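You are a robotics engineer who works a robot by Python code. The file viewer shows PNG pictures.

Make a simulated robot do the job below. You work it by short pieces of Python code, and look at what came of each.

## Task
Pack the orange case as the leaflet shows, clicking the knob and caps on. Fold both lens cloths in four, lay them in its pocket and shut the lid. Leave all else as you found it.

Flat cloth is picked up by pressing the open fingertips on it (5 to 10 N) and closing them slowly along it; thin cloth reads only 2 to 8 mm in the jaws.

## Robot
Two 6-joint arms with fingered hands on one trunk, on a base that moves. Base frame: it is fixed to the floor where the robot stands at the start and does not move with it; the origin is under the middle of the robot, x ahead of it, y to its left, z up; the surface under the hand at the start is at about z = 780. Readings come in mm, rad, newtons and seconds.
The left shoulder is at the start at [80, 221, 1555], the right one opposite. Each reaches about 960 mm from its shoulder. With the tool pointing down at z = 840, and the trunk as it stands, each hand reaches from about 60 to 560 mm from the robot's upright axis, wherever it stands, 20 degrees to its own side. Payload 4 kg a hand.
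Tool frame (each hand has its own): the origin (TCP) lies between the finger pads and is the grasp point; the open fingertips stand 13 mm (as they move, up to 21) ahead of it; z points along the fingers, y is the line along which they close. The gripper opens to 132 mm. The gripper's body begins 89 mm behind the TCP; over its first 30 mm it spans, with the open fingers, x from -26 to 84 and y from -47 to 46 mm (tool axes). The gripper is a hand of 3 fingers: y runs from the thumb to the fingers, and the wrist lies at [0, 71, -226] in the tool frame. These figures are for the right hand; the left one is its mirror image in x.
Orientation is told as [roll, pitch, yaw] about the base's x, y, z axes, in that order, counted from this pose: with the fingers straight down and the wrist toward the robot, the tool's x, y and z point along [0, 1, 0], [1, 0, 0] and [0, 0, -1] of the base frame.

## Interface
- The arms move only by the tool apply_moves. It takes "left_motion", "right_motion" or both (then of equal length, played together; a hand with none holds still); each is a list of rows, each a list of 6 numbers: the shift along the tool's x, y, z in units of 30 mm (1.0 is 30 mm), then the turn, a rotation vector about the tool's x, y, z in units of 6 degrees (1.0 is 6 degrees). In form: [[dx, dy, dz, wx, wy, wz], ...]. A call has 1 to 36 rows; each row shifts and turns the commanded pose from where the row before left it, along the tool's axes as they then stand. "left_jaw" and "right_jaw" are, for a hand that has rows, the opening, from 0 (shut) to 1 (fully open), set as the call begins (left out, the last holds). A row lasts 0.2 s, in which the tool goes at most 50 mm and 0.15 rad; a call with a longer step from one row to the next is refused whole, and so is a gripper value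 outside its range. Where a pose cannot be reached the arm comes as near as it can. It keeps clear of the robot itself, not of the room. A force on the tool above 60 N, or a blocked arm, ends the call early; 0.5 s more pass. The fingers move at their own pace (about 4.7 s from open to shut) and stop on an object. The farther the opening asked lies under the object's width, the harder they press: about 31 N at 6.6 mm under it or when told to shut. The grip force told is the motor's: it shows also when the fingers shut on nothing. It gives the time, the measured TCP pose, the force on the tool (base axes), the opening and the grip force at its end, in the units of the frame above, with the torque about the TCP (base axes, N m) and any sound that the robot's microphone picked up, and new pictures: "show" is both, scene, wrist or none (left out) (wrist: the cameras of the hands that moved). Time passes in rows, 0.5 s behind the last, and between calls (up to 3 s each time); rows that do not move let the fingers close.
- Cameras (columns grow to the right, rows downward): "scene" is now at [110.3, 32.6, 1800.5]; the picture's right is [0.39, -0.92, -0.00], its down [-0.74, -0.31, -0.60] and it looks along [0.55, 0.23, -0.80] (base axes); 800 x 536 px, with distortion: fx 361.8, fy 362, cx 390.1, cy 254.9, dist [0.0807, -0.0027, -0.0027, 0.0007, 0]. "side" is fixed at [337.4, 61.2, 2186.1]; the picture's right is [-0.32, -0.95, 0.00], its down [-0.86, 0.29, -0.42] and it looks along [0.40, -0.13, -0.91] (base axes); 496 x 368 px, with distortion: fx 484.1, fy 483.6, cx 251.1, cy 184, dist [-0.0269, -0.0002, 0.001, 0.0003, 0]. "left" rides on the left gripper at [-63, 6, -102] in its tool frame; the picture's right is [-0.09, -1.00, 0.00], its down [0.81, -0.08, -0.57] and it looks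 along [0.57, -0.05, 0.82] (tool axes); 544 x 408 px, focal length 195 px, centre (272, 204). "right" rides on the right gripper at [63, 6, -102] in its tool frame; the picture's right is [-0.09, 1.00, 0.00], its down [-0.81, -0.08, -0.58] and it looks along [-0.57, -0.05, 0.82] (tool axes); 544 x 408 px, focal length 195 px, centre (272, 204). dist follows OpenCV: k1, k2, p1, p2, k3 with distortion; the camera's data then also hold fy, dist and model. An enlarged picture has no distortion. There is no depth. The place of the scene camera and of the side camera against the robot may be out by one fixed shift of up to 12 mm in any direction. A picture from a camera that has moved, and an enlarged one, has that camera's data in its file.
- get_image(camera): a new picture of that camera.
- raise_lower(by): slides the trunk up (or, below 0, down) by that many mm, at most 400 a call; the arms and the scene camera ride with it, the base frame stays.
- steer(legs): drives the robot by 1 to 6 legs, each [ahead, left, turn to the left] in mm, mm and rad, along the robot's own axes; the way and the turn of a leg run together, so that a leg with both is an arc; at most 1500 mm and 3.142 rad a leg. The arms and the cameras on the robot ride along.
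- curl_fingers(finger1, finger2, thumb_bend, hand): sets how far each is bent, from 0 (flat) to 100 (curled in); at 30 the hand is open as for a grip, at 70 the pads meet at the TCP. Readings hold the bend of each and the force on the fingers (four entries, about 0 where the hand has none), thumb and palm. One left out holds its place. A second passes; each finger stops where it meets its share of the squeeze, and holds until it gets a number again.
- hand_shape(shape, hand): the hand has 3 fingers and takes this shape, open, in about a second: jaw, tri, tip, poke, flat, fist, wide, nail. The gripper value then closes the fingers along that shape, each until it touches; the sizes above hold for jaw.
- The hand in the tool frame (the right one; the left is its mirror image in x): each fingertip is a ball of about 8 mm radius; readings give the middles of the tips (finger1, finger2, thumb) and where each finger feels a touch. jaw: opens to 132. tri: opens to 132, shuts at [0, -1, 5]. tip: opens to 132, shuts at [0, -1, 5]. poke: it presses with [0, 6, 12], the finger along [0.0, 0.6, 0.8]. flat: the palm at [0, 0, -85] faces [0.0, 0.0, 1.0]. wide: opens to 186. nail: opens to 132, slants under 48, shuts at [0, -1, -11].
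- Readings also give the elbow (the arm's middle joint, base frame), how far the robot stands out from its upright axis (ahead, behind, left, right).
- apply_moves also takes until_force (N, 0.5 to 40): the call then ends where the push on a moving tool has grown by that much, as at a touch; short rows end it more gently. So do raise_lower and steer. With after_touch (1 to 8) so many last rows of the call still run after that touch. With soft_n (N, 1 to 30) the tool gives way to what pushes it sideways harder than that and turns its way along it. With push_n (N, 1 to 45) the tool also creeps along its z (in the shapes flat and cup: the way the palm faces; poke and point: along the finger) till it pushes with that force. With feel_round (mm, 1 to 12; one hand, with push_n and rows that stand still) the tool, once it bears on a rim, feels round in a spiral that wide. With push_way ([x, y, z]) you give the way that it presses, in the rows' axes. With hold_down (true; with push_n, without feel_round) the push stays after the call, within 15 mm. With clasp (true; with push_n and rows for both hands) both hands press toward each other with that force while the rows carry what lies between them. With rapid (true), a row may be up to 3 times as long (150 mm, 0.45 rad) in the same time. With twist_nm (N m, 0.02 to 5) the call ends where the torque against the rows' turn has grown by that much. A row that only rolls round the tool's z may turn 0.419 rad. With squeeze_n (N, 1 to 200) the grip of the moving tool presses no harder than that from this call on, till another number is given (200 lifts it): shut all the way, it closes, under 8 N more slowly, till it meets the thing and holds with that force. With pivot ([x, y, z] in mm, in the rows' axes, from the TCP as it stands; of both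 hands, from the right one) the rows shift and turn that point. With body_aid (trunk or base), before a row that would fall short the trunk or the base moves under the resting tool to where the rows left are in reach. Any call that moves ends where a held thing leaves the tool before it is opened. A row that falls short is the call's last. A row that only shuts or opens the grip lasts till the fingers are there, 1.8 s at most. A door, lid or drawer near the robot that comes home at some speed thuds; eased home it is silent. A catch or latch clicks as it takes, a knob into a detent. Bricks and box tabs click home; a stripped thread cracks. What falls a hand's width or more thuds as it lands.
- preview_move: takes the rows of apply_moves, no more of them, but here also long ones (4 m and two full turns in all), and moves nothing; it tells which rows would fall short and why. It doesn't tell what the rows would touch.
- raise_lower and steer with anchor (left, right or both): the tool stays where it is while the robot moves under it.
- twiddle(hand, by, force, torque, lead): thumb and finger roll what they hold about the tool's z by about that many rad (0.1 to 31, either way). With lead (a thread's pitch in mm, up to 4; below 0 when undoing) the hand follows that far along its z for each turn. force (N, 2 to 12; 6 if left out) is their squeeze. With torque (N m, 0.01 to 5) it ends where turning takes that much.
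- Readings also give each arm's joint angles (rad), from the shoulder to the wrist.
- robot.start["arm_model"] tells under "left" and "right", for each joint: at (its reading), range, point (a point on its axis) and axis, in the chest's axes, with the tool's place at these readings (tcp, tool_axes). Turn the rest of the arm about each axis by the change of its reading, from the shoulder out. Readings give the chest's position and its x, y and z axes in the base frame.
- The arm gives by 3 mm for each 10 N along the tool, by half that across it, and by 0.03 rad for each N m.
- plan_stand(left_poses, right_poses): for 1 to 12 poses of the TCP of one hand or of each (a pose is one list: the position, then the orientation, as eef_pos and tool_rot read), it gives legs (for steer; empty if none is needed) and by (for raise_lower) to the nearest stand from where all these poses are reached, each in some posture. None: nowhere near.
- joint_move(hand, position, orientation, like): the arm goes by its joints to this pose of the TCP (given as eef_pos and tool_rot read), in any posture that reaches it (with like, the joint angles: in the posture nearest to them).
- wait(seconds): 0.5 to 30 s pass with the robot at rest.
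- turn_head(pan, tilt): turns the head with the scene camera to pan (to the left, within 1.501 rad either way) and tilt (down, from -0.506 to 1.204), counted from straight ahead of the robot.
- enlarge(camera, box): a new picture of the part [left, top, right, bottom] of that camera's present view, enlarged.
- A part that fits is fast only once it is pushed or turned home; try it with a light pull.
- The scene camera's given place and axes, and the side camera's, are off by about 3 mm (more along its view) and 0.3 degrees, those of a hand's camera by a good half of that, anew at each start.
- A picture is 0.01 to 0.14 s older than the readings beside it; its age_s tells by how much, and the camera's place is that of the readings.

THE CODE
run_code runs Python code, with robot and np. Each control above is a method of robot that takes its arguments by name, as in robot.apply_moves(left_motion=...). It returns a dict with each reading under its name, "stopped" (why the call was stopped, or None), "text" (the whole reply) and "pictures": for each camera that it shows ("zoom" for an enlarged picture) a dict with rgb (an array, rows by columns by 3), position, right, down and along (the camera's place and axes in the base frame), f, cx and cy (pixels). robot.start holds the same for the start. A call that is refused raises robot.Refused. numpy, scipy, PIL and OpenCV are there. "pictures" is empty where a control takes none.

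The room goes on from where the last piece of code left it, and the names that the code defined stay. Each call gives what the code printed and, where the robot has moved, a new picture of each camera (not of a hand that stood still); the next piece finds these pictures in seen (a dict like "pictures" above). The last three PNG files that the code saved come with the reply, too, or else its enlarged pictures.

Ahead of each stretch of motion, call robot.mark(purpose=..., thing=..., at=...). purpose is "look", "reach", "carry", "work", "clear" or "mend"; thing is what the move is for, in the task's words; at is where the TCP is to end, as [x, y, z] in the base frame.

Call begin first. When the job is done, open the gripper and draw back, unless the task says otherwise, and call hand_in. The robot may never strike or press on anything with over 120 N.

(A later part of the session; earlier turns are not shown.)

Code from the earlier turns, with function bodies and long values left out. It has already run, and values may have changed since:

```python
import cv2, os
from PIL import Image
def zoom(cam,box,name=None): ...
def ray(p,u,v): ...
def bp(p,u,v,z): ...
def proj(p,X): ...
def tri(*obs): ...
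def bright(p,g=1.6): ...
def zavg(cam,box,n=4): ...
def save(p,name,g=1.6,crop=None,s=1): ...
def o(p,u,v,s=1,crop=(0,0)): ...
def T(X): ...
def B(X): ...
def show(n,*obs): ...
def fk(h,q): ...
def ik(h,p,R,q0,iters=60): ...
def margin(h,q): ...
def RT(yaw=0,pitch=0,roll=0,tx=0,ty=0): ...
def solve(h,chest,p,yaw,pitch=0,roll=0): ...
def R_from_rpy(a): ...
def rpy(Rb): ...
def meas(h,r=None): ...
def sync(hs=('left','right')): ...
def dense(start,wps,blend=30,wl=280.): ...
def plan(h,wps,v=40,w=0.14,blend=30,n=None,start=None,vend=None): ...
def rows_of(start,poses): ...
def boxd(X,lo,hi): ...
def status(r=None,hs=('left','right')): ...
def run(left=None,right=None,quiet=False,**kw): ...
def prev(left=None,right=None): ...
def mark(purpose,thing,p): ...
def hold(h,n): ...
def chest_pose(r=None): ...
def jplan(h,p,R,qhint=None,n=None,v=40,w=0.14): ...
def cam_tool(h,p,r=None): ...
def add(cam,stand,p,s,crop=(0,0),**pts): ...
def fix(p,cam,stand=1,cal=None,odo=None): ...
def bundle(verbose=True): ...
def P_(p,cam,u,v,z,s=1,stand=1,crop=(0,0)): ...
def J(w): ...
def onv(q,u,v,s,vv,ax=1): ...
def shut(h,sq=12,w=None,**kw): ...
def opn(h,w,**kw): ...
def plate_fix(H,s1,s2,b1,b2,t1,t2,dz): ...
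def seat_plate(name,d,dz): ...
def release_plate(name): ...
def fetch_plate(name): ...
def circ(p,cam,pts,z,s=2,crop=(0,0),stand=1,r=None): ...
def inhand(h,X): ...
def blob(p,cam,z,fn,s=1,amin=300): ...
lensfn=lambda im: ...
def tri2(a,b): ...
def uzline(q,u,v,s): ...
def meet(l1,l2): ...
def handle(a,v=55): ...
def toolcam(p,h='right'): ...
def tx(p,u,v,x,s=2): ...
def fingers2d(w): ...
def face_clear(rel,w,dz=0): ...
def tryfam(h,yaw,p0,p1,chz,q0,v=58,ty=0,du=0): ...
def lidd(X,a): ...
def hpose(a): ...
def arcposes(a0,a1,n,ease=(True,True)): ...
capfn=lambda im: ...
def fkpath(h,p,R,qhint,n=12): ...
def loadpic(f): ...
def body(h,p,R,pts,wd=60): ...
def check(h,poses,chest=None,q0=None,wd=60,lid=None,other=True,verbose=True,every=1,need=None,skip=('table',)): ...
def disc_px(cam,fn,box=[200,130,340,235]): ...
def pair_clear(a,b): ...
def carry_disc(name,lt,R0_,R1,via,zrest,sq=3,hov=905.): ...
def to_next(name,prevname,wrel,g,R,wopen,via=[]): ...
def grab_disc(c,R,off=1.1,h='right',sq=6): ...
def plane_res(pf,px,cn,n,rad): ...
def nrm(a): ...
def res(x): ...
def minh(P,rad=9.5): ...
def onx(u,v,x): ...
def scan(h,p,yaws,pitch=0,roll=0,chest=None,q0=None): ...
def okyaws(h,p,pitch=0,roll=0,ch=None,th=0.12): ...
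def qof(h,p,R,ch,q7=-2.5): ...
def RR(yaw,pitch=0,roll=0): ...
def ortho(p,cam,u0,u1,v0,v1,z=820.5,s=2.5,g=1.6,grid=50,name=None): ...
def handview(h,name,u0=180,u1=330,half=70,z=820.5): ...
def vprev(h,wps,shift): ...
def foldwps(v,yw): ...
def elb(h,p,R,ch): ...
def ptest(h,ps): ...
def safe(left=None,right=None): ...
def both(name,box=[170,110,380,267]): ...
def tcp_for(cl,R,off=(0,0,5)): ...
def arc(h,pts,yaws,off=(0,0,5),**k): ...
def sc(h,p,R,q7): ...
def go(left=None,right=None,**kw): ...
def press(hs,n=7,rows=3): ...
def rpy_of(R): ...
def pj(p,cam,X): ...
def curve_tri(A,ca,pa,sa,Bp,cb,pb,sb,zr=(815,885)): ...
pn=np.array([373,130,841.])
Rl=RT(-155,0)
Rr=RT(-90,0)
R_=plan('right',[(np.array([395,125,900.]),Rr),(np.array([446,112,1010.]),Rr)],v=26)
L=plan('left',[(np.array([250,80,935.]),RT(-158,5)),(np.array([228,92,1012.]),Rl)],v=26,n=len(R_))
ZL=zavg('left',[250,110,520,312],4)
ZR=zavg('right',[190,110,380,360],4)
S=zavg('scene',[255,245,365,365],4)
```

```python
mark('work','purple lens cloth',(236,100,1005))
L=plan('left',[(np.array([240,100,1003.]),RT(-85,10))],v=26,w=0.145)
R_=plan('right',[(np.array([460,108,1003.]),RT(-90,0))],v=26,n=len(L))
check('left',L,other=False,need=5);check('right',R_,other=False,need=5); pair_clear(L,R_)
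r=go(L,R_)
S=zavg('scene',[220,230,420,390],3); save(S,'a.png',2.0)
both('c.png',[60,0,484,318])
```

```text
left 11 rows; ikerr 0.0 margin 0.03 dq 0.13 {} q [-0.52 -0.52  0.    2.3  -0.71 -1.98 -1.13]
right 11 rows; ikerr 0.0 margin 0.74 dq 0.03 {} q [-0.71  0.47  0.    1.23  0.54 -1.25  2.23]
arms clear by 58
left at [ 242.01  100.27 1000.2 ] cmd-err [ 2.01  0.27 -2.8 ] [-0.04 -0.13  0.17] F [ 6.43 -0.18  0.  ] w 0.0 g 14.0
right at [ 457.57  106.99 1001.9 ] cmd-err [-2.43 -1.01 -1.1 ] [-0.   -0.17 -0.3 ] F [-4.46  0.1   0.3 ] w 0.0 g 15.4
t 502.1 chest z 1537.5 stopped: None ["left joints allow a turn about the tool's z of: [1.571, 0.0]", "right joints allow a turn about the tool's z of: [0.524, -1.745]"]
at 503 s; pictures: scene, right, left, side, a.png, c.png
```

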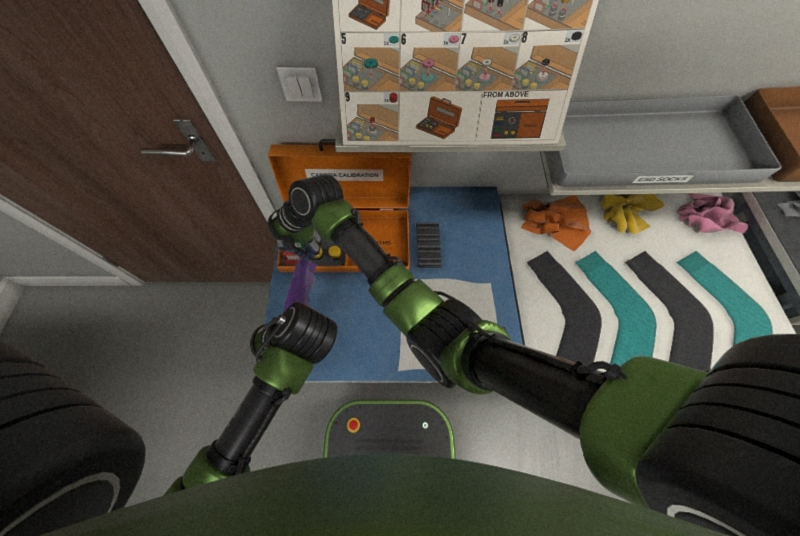

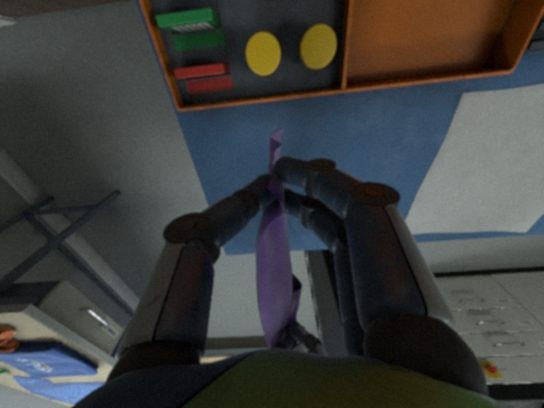

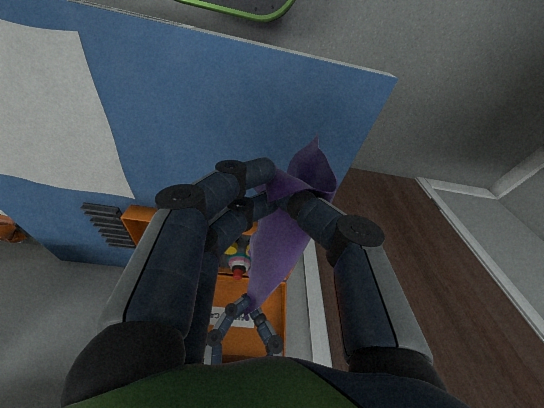

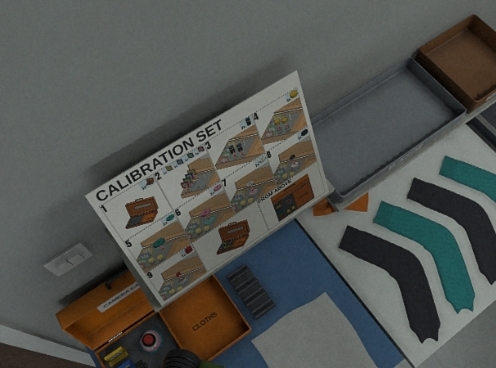

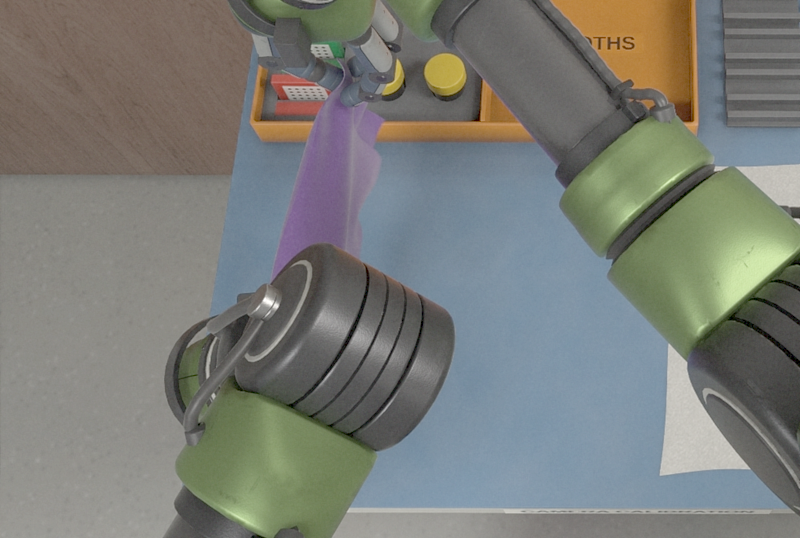

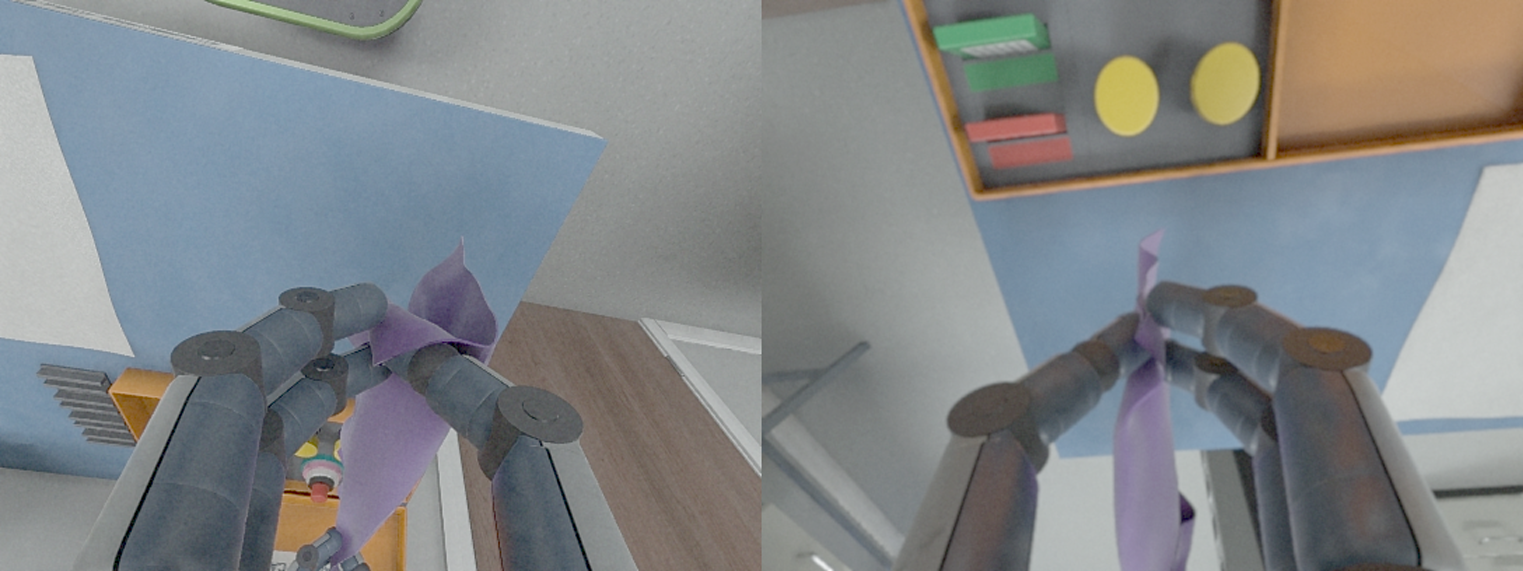

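```python
mark('work','purple lens cloth',(222,-58,848))
L=plan('left',[(np.array([232,92,978.]),RT(-92,10)),(np.array([224,-25,868.]),RT(-100,10)),(np.array([223,-58,848.]),RT(-100,10))],v=20)
R_=plan('right',[(np.array([443,100,976.]),RT(-90,0)),(np.array([437,-5,866.]),RT(-90,0)),(np.array([437,-35,845.]),RT(-90,0))],v=20,n=len(L))
check('left',L,other=False,need=5);check('right',R_,other=False,need=5); pair_clear(L,R_)
r=go(L,R_)
S=zavg('scene',[250,265,430,399],3); save(S,'a.png',2.0)
ortho(S,'scene',180,490,-130,190,z=823,s=2.5,g=2,name='b.png')
both('c.png',[100,40,544,373])
```

```text
left 13 rows; ikerr 0.0 margin 0.06 dq 0.07 {'table': (9, 'tip')} q [-1.1  -0.23  0.    1.63 -0.56 -1.9  -0.63]
right 13 rows; ikerr 0.0 margin 0.77 dq 0.04 {'table': (9, 'tip'), 'case': (29, 'tip')} q [-0.5   0.23  0.    1.13  0.69 -1.09  1.82]
arms clear by 34
left at [222.86 -58.   845.3 ] cmd-err [-0.14 -0.   -2.7 ] [0.08 0.16 0.16] F [ 3.19  0.18 -0.6 ] w 0.0 g 14.4
right at [436.39 -36.66 844.5 ] cmd-err [-0.61 -1.66 -0.5 ] [ 0.17 -0.17  0.22] F [-1.51 -0.17  0.9 ] w 0.0 g 15.0
t 505.5 chest z 1537.5 stopped: None ["left joints allow a turn about the tool's z of: [2.094, -0.524]", "right joints allow a turn about the tool's z of: [0.873, -2.618]"]
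at 506 s; pictures: scene, right, left, side, a.png, b.png, c.png
```

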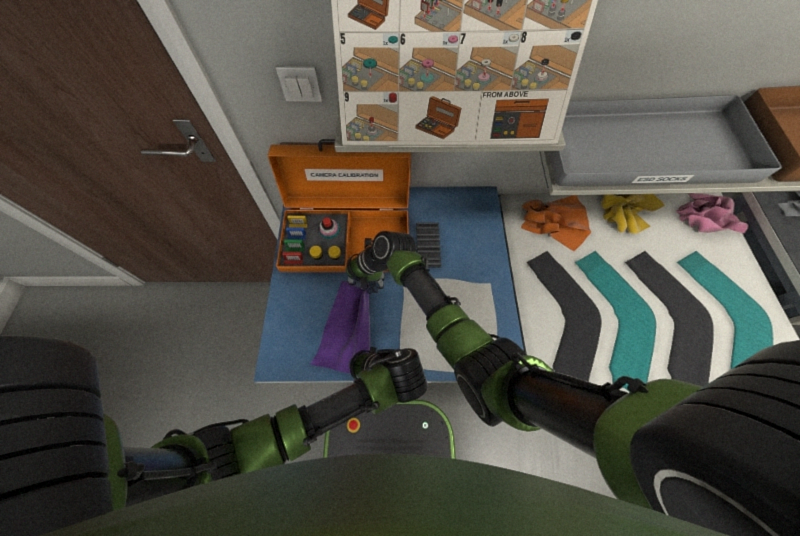

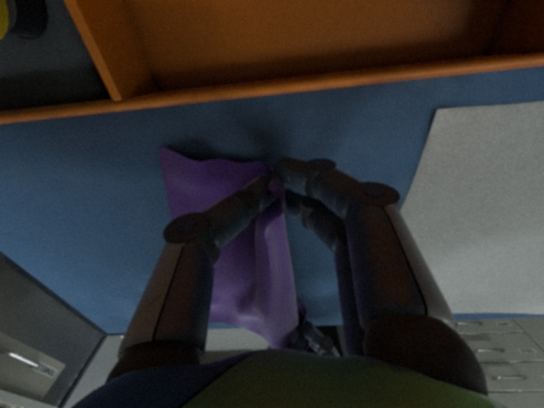

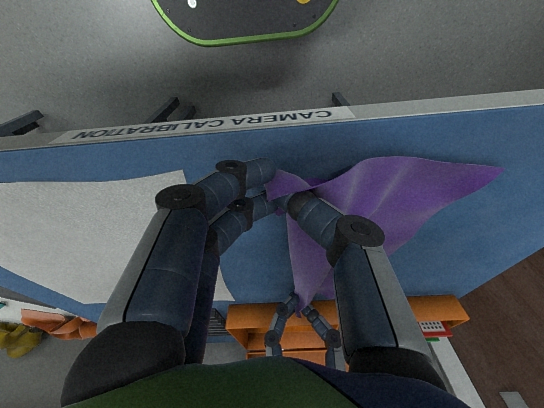

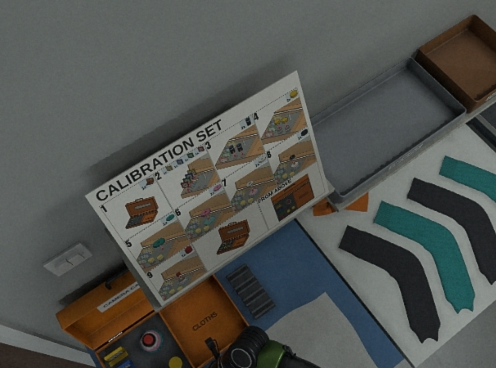

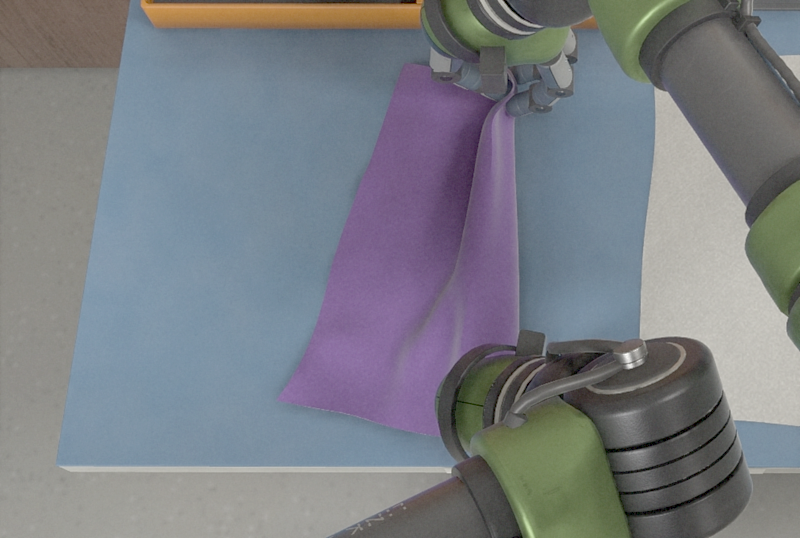

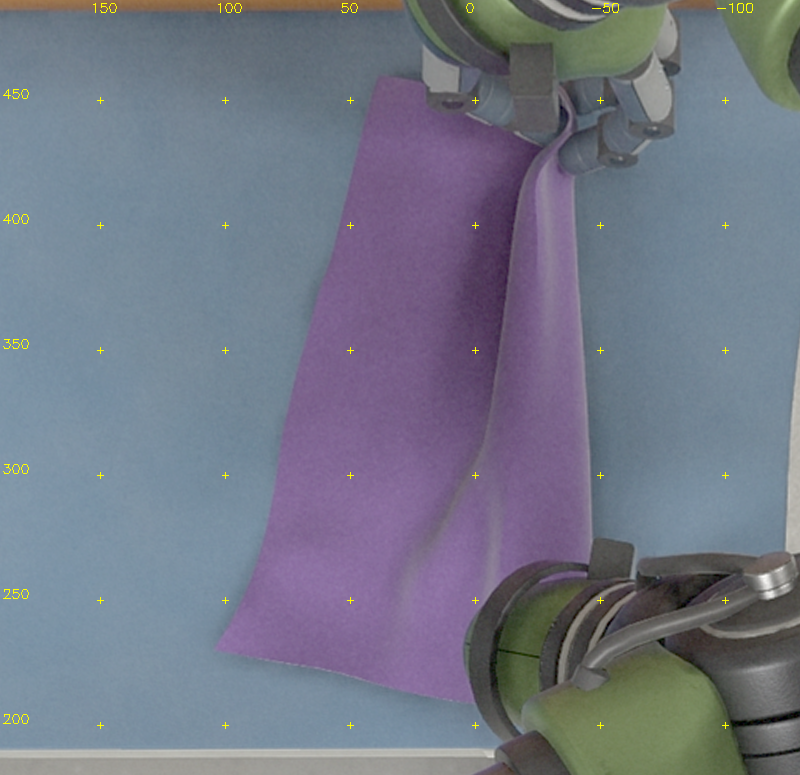

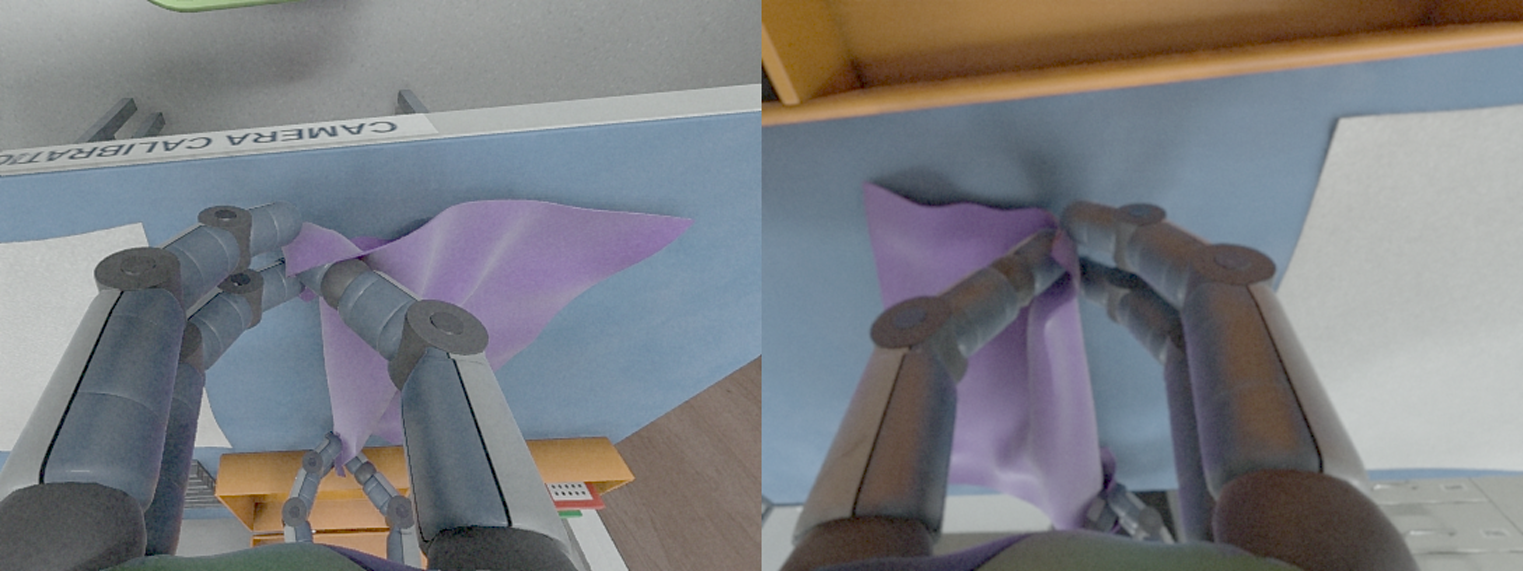

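```python
mark('reach','purple lens cloth',(222,-25,885))
r=run(hold('left',4),None,left_jaw=J(36))
L=plan('left',[(np.array([220,-58,872.]),RT(-100,8)),(np.array([220,-28,888.]),RT(-100,2))],v=18,blend=12)
check('left',L,need=5,wd=36)
r=go(L,None)
ZL=zavg('left',[130,60,500,338],3); ortho(ZL,'left',170,330,-110,130,z=823,s=4,g=2.2,grid=20,name='a.png')
Image.fromarray(cv2.resize(bright(ZL,2.2),None,fx=2,fy=2,interpolation=cv2.INTER_CUBIC)).save('b.png')
```

```text
left at [222.39 -57.86 845.2 ] cmd-err [-0.61  0.14 -2.8 ] [0.03 0.22 0.16] F [ 1.49 -0.24 -1.1 ] w 37.2 g 0.1
t 507.1 chest z 1537.5 stopped: None ["left joints allow a turn about the tool's z of: [2.094, -0.524]"]
left 5 rows; ikerr 0.0 margin 0.03 dq 0.08 {'table': (18, 'tip'), 'other': (19, 'wrist')} q [-0.95 -0.29  0.    1.81 -0.55 -1.98 -0.89]
left at [219.95 -28.37 885.3 ] cmd-err [-0.05 -0.37 -2.7 ] [-0.13  0.28  0.19] F [ 0.02 -0.63 -0.7 ] w 37.2 g 0.0
t 508.7 chest z 1537.5 stopped: None ["left joints allow a turn about the tool's z of: [1.92, 0.0]"]
at 509 s; pictures: scene, left, side, a.png, b.png
```

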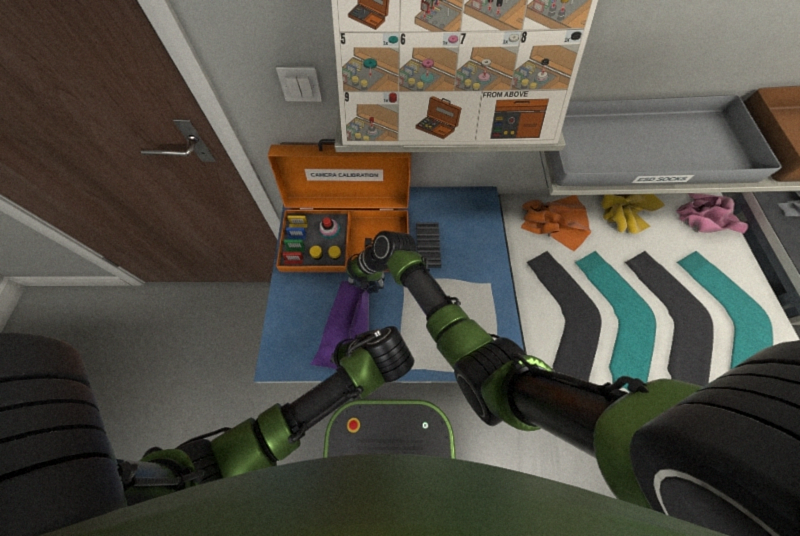

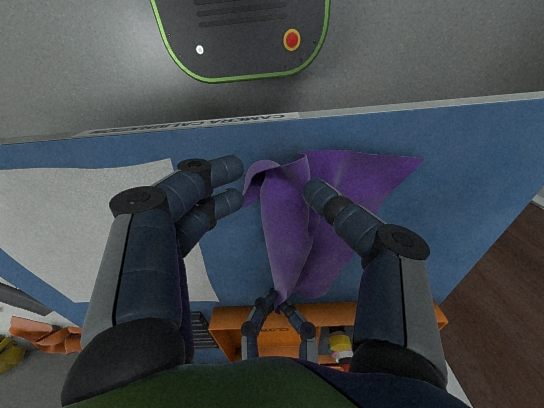

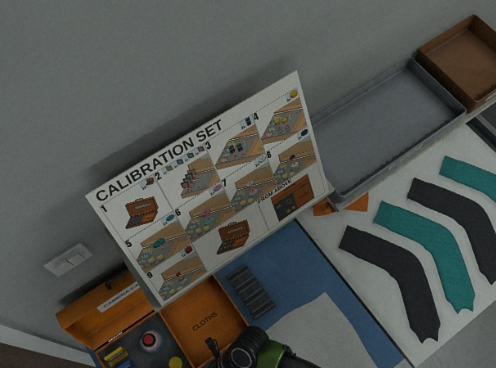

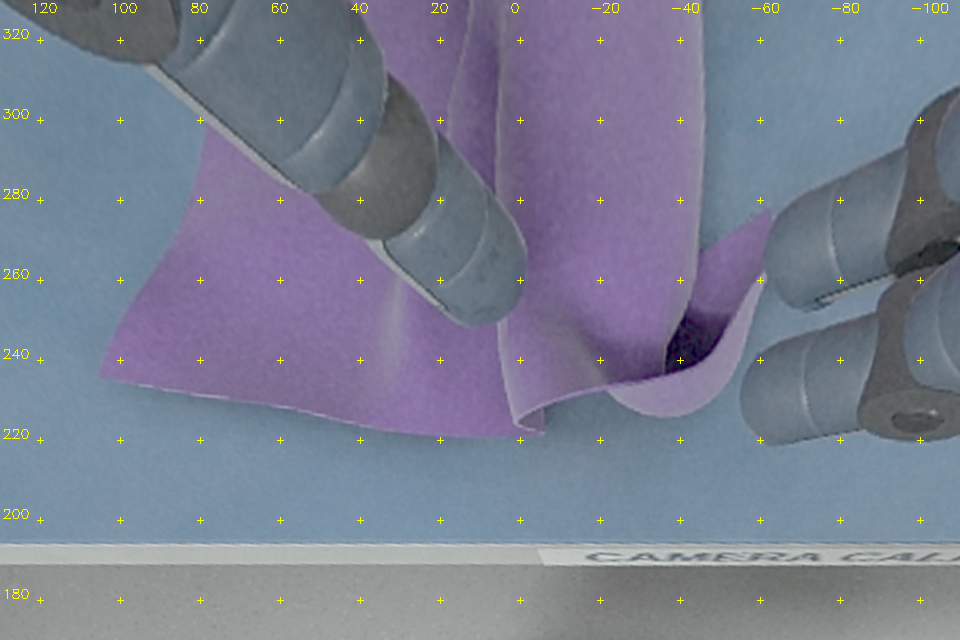

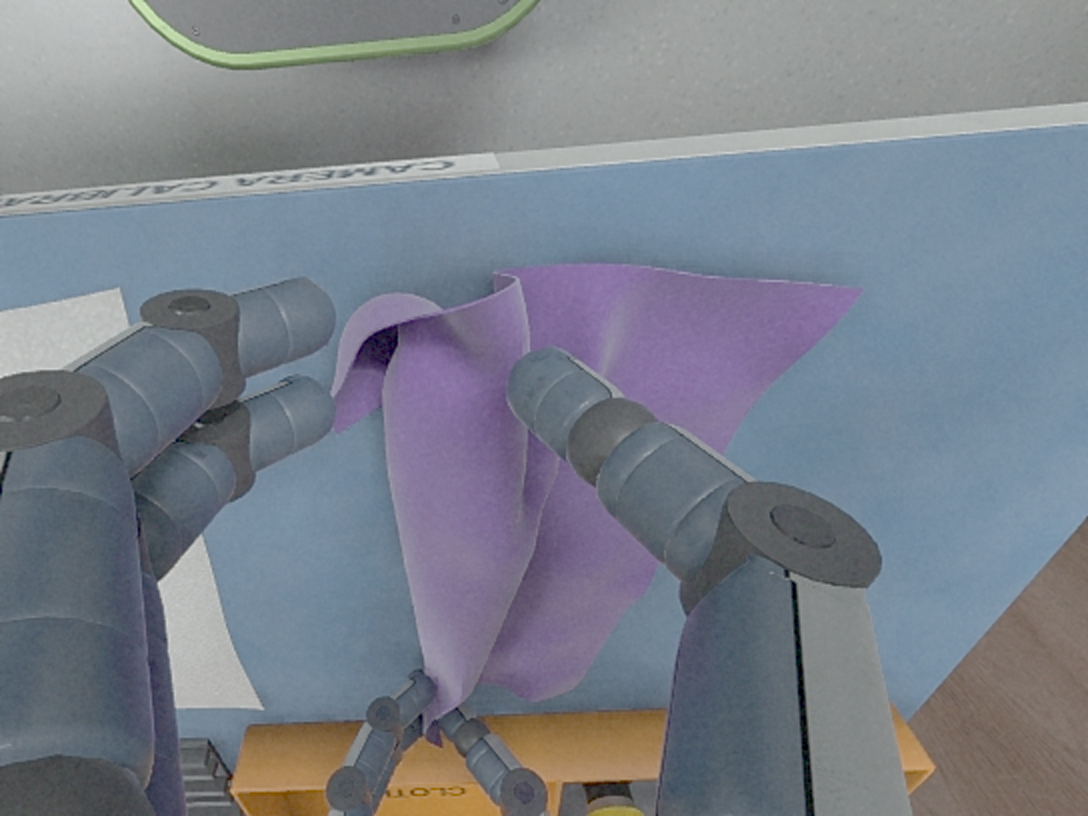

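```python
Rl=RT(-97,3); pn=np.array([238,0,842.])
mark('reach','purple lens cloth',pn)
L=plan('left',[(np.array([236,-2,868.]),Rl),(pn,Rl)],v=20,blend=15)
check('left',L,need=5,wd=36)
r=go(L,None)
press(['left'],6)
handview('left','a.png')
r=run(hold('left',9),None,left_jaw=0.0,squeeze_n=15,push_n=6)
both('c.png',[100,40,544,373])
```

```text
left 5 rows; ikerr 0.0 margin 0.05 dq 0.05 {'table': (6, 'tip'), 'other': (26, 'wrist')} q [-0.84 -0.29  0.    1.67 -0.56 -1.82 -0.86]
left at [237.68  -0.32 839.7 ] cmd-err [-0.32 -0.32 -2.3 ] [-0.02  0.46  0.16] F [ 0.77 -0.55 -0.5 ] w 37.2 g 0.0
t 510.0 chest z 1537.5 stopped: None ["left joints allow a turn about the tool's z of: [1.92, -0.524]"]
left at [238.25  -0.49 835.2 ] cmd-err [0. 0. 0.] [0. 0. 0.] F [0.59 0.55 6.2 ] w 37.6 g 0.0
t 511.0 chest z 1537.7 stopped: None ["left joints allow a turn about the tool's z of: [1.745, -0.698]"]
left at [238.85  -0.57 835.8 ] cmd-err [ 0.6  -0.08  0.6 ] [ 0.11 -0.01  0.  ] F [-0.38  0.12  6.4 ] w 0.0 g 15.4
t 515.0 chest z 1537.5 stopped: None ["left joints allow a turn about the tool's z of: [1.745, -0.698]"]
at 515 s; pictures: scene, left, side, a.png, c.png
```

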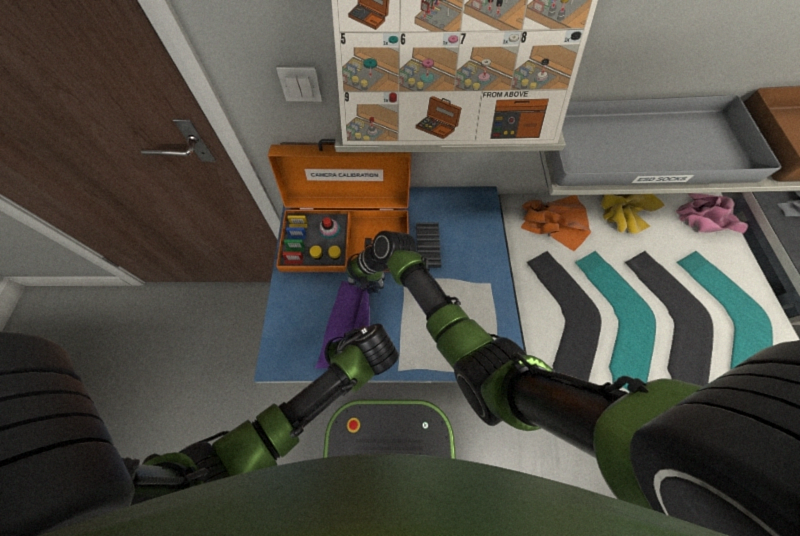

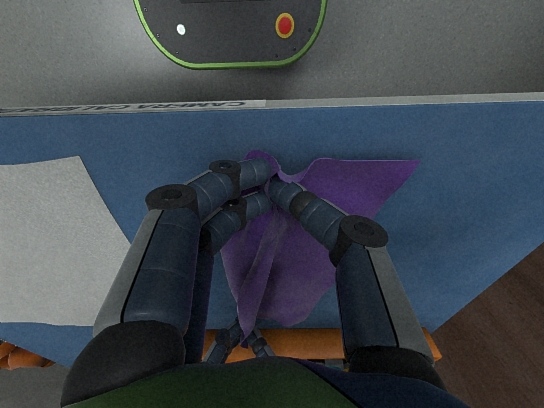

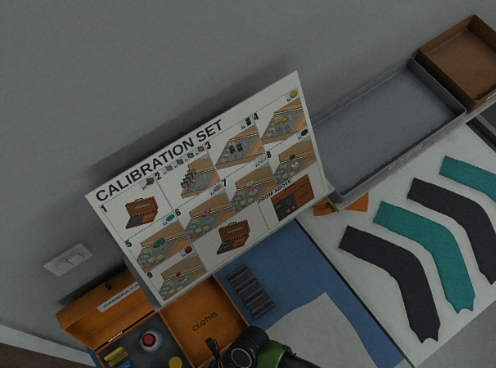

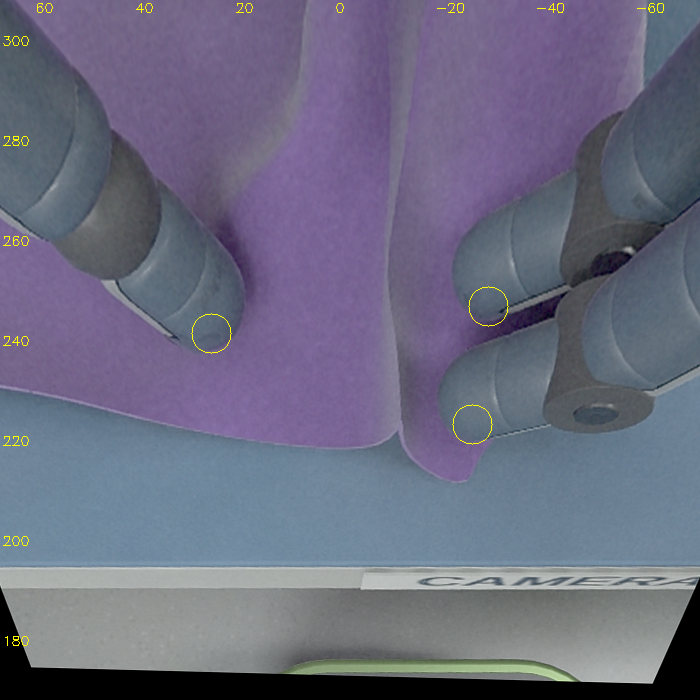

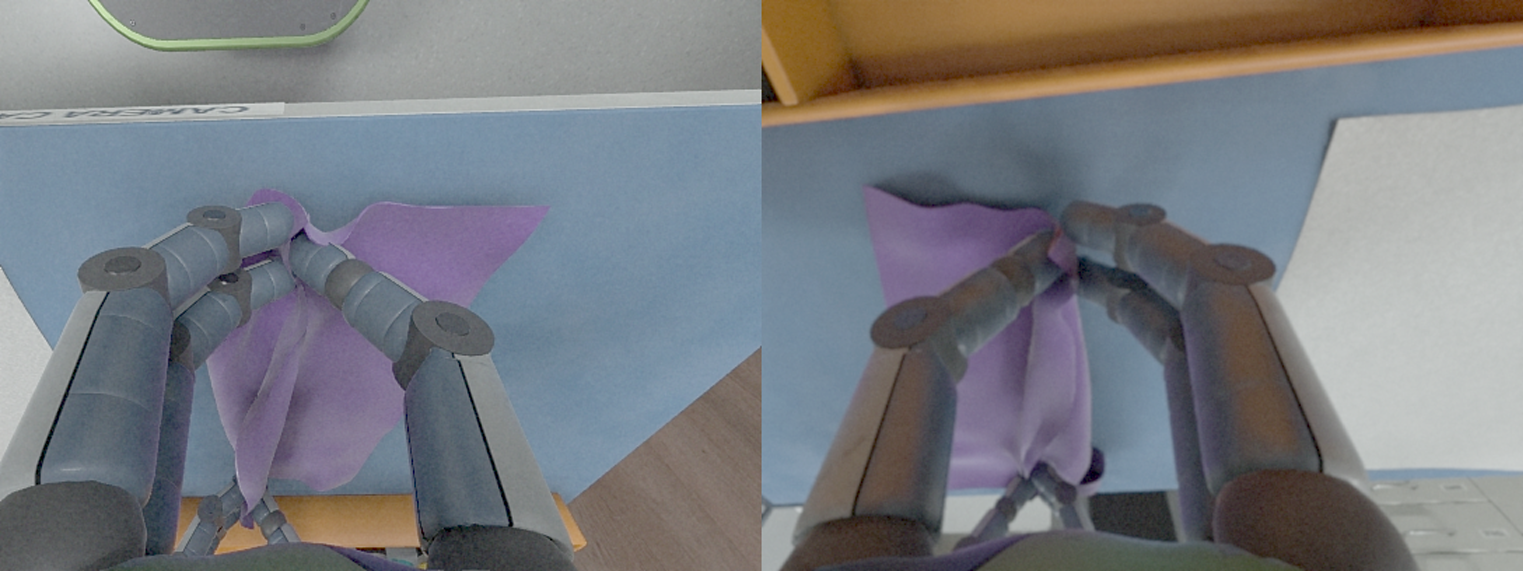

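```python
mark('work','purple lens cloth',(232,80,968))
Rl=RT(-93,8); Rr=RT(-90,0)
R_=plan('right',[(np.array([437,-20,885.]),Rr),(np.array([440,80,968.]),Rr)],v=26)
L=plan('left',[(np.array([236,5,880.]),RT(-96,5)),(np.array([233,80,969.]),Rl)],v=26,n=len(R_))
check('left',L,other=False,need=5);check('right',R_,other=False,need=5); pair_clear(L,R_)
r=go(L,R_)
S=zavg('scene',[240,240,420,375],3); save(S,'a.png',2.0)
both('c.png',[140,60,404,258])
```

```text
left 9 rows; ikerr 0.0 margin 0.08 dq 0.08 {'table': (10, 'tip')} q [-0.63 -0.52  0.    2.19 -0.69 -1.92 -1.11]
right 9 rows; ikerr 0.0 margin 0.79 dq 0.07 {'table': (20, 'tip'), 'case': (29, 'tip')} q [-0.69  0.37  0.    1.28  0.56 -1.22  2.19]
arms clear by 43
left at [232.02  81.15 967.7 ] cmd-err [-0.98  1.15 -1.3 ] [-0.02 -0.09 -0.31] F [ 3.48 -1.27 -1.5 ] w 0.0 g 15.0
right at [438.23  79.11 968.4 ] cmd-err [-1.77 -0.89  0.4 ] [ 0.11 -0.11  0.22] F [-2.38  0.41  0.6 ] w 0.0 g 15.1
t 517.4 chest z 1537.5 stopped: None ["left joints allow a turn about the tool's z of: [1.571, -0.175]", "right joints allow a turn about the tool's z of: [0.524, -3.665]"]
at 518 s; pictures: scene, right, left, side, a.png, c.png
```

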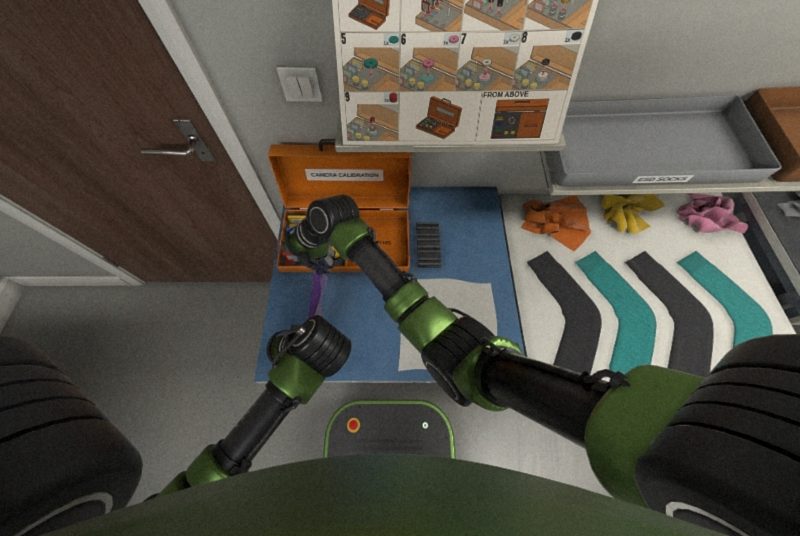

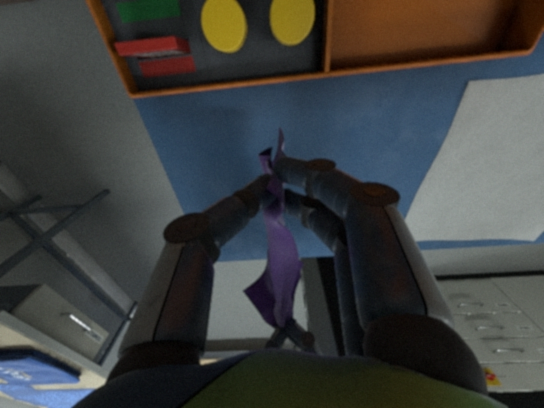

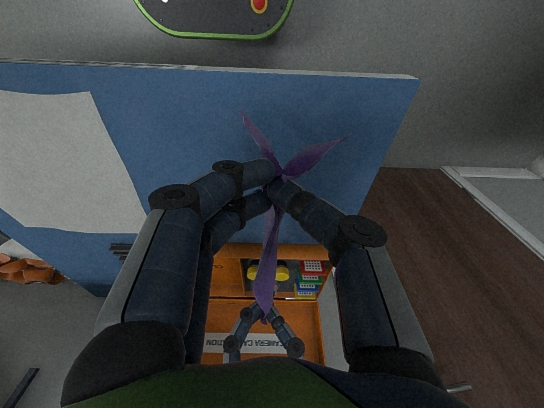

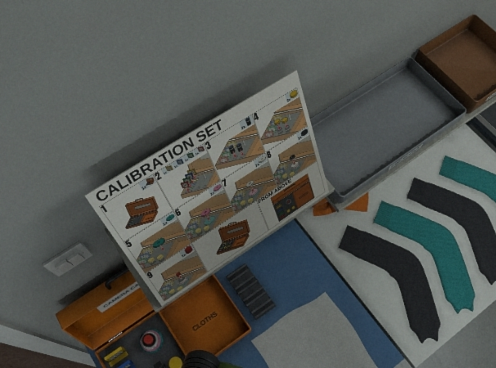

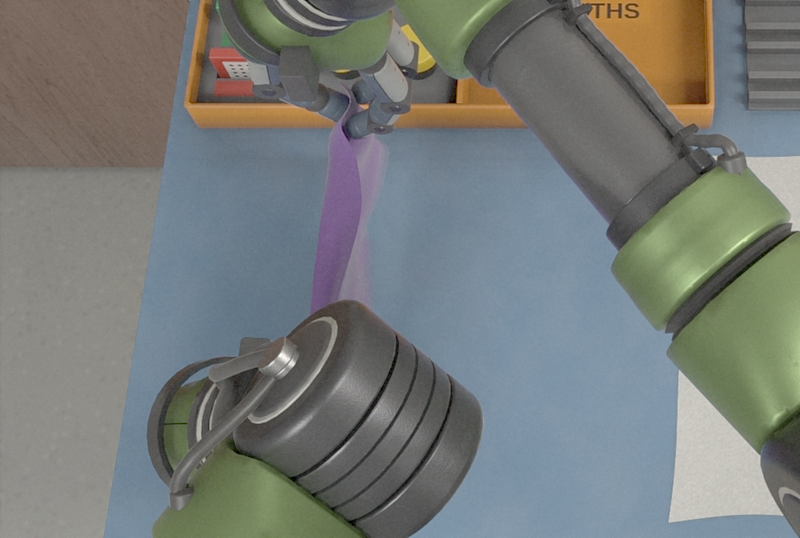

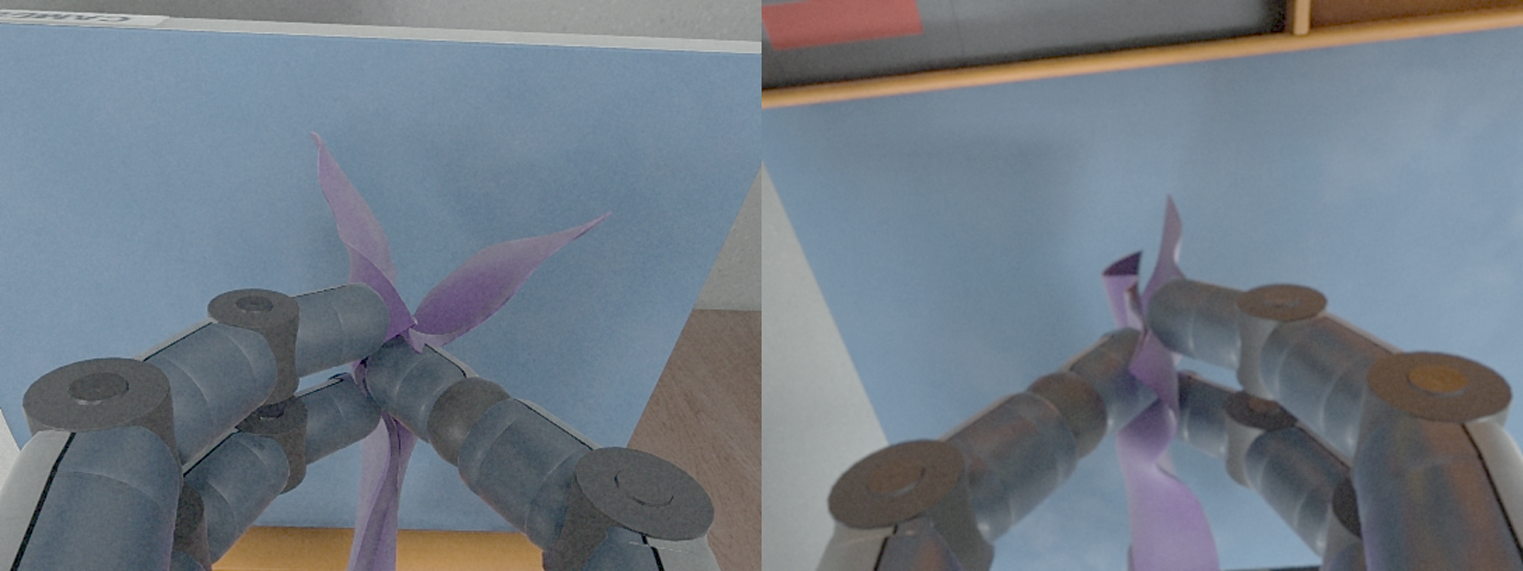

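```python
mark('carry','purple lens cloth',(231,-50,843))
Rl=RT(-95,8)
path=[(68,934),(30,914),(-30,858),(-50,843)]
L=plan('left',[(np.array([231,v,z+1.]),Rl) for v,z in path],v=17,blend=25)
R_=plan('right',[(np.array([437,v,z-1.]),Rr) for v,z in path],v=17,blend=25,n=len(L))
check('left',L,other=False,need=5);check('right',R_,other=False,need=5); pair_clear(L,R_)
r=go(L,R_)
S=zavg('scene',[250,265,430,399],3)
ortho(S,'scene',180,490,-130,190,z=823,s=2.5,g=2,name='b.png')
both('c.png',[100,40,544,373])
```

```text
left 13 rows; ikerr 0.0 margin 0.08 dq 0.06 {'table': (6, 'tip')} q [-1.02 -0.22  0.    1.62 -0.52 -1.9  -0.63]
right 13 rows; ikerr 0.0 margin 0.8 dq 0.04 {'table': (6, 'tip'), 'case': (29, 'tip')} q [-0.47  0.21  0.    1.14  0.7  -1.1   1.79]
arms clear by 30
left at [230.15 -50.18 842.7 ] cmd-err [-0.85 -0.18 -1.3 ] [-0.13 -0.04 -0.05] F [ 2.57 -0.47  0.6 ] w 0.0 g 15.1
right at [435.74 -51.2  841.9 ] cmd-err [-1.26 -1.2  -0.1 ] [ 0.17 -0.17  0.22] F [-2.07  0.42  1.  ] w 0.0 g 15.0
t 521.8 chest z 1537.5 stopped: None ["left joints allow a turn about the tool's z of: [2.094, -0.524]", "right joints allow a turn about the tool's z of: [0.873, -3.491]"]
at 522 s; pictures: scene, right, left, side, b.png, c.png
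```

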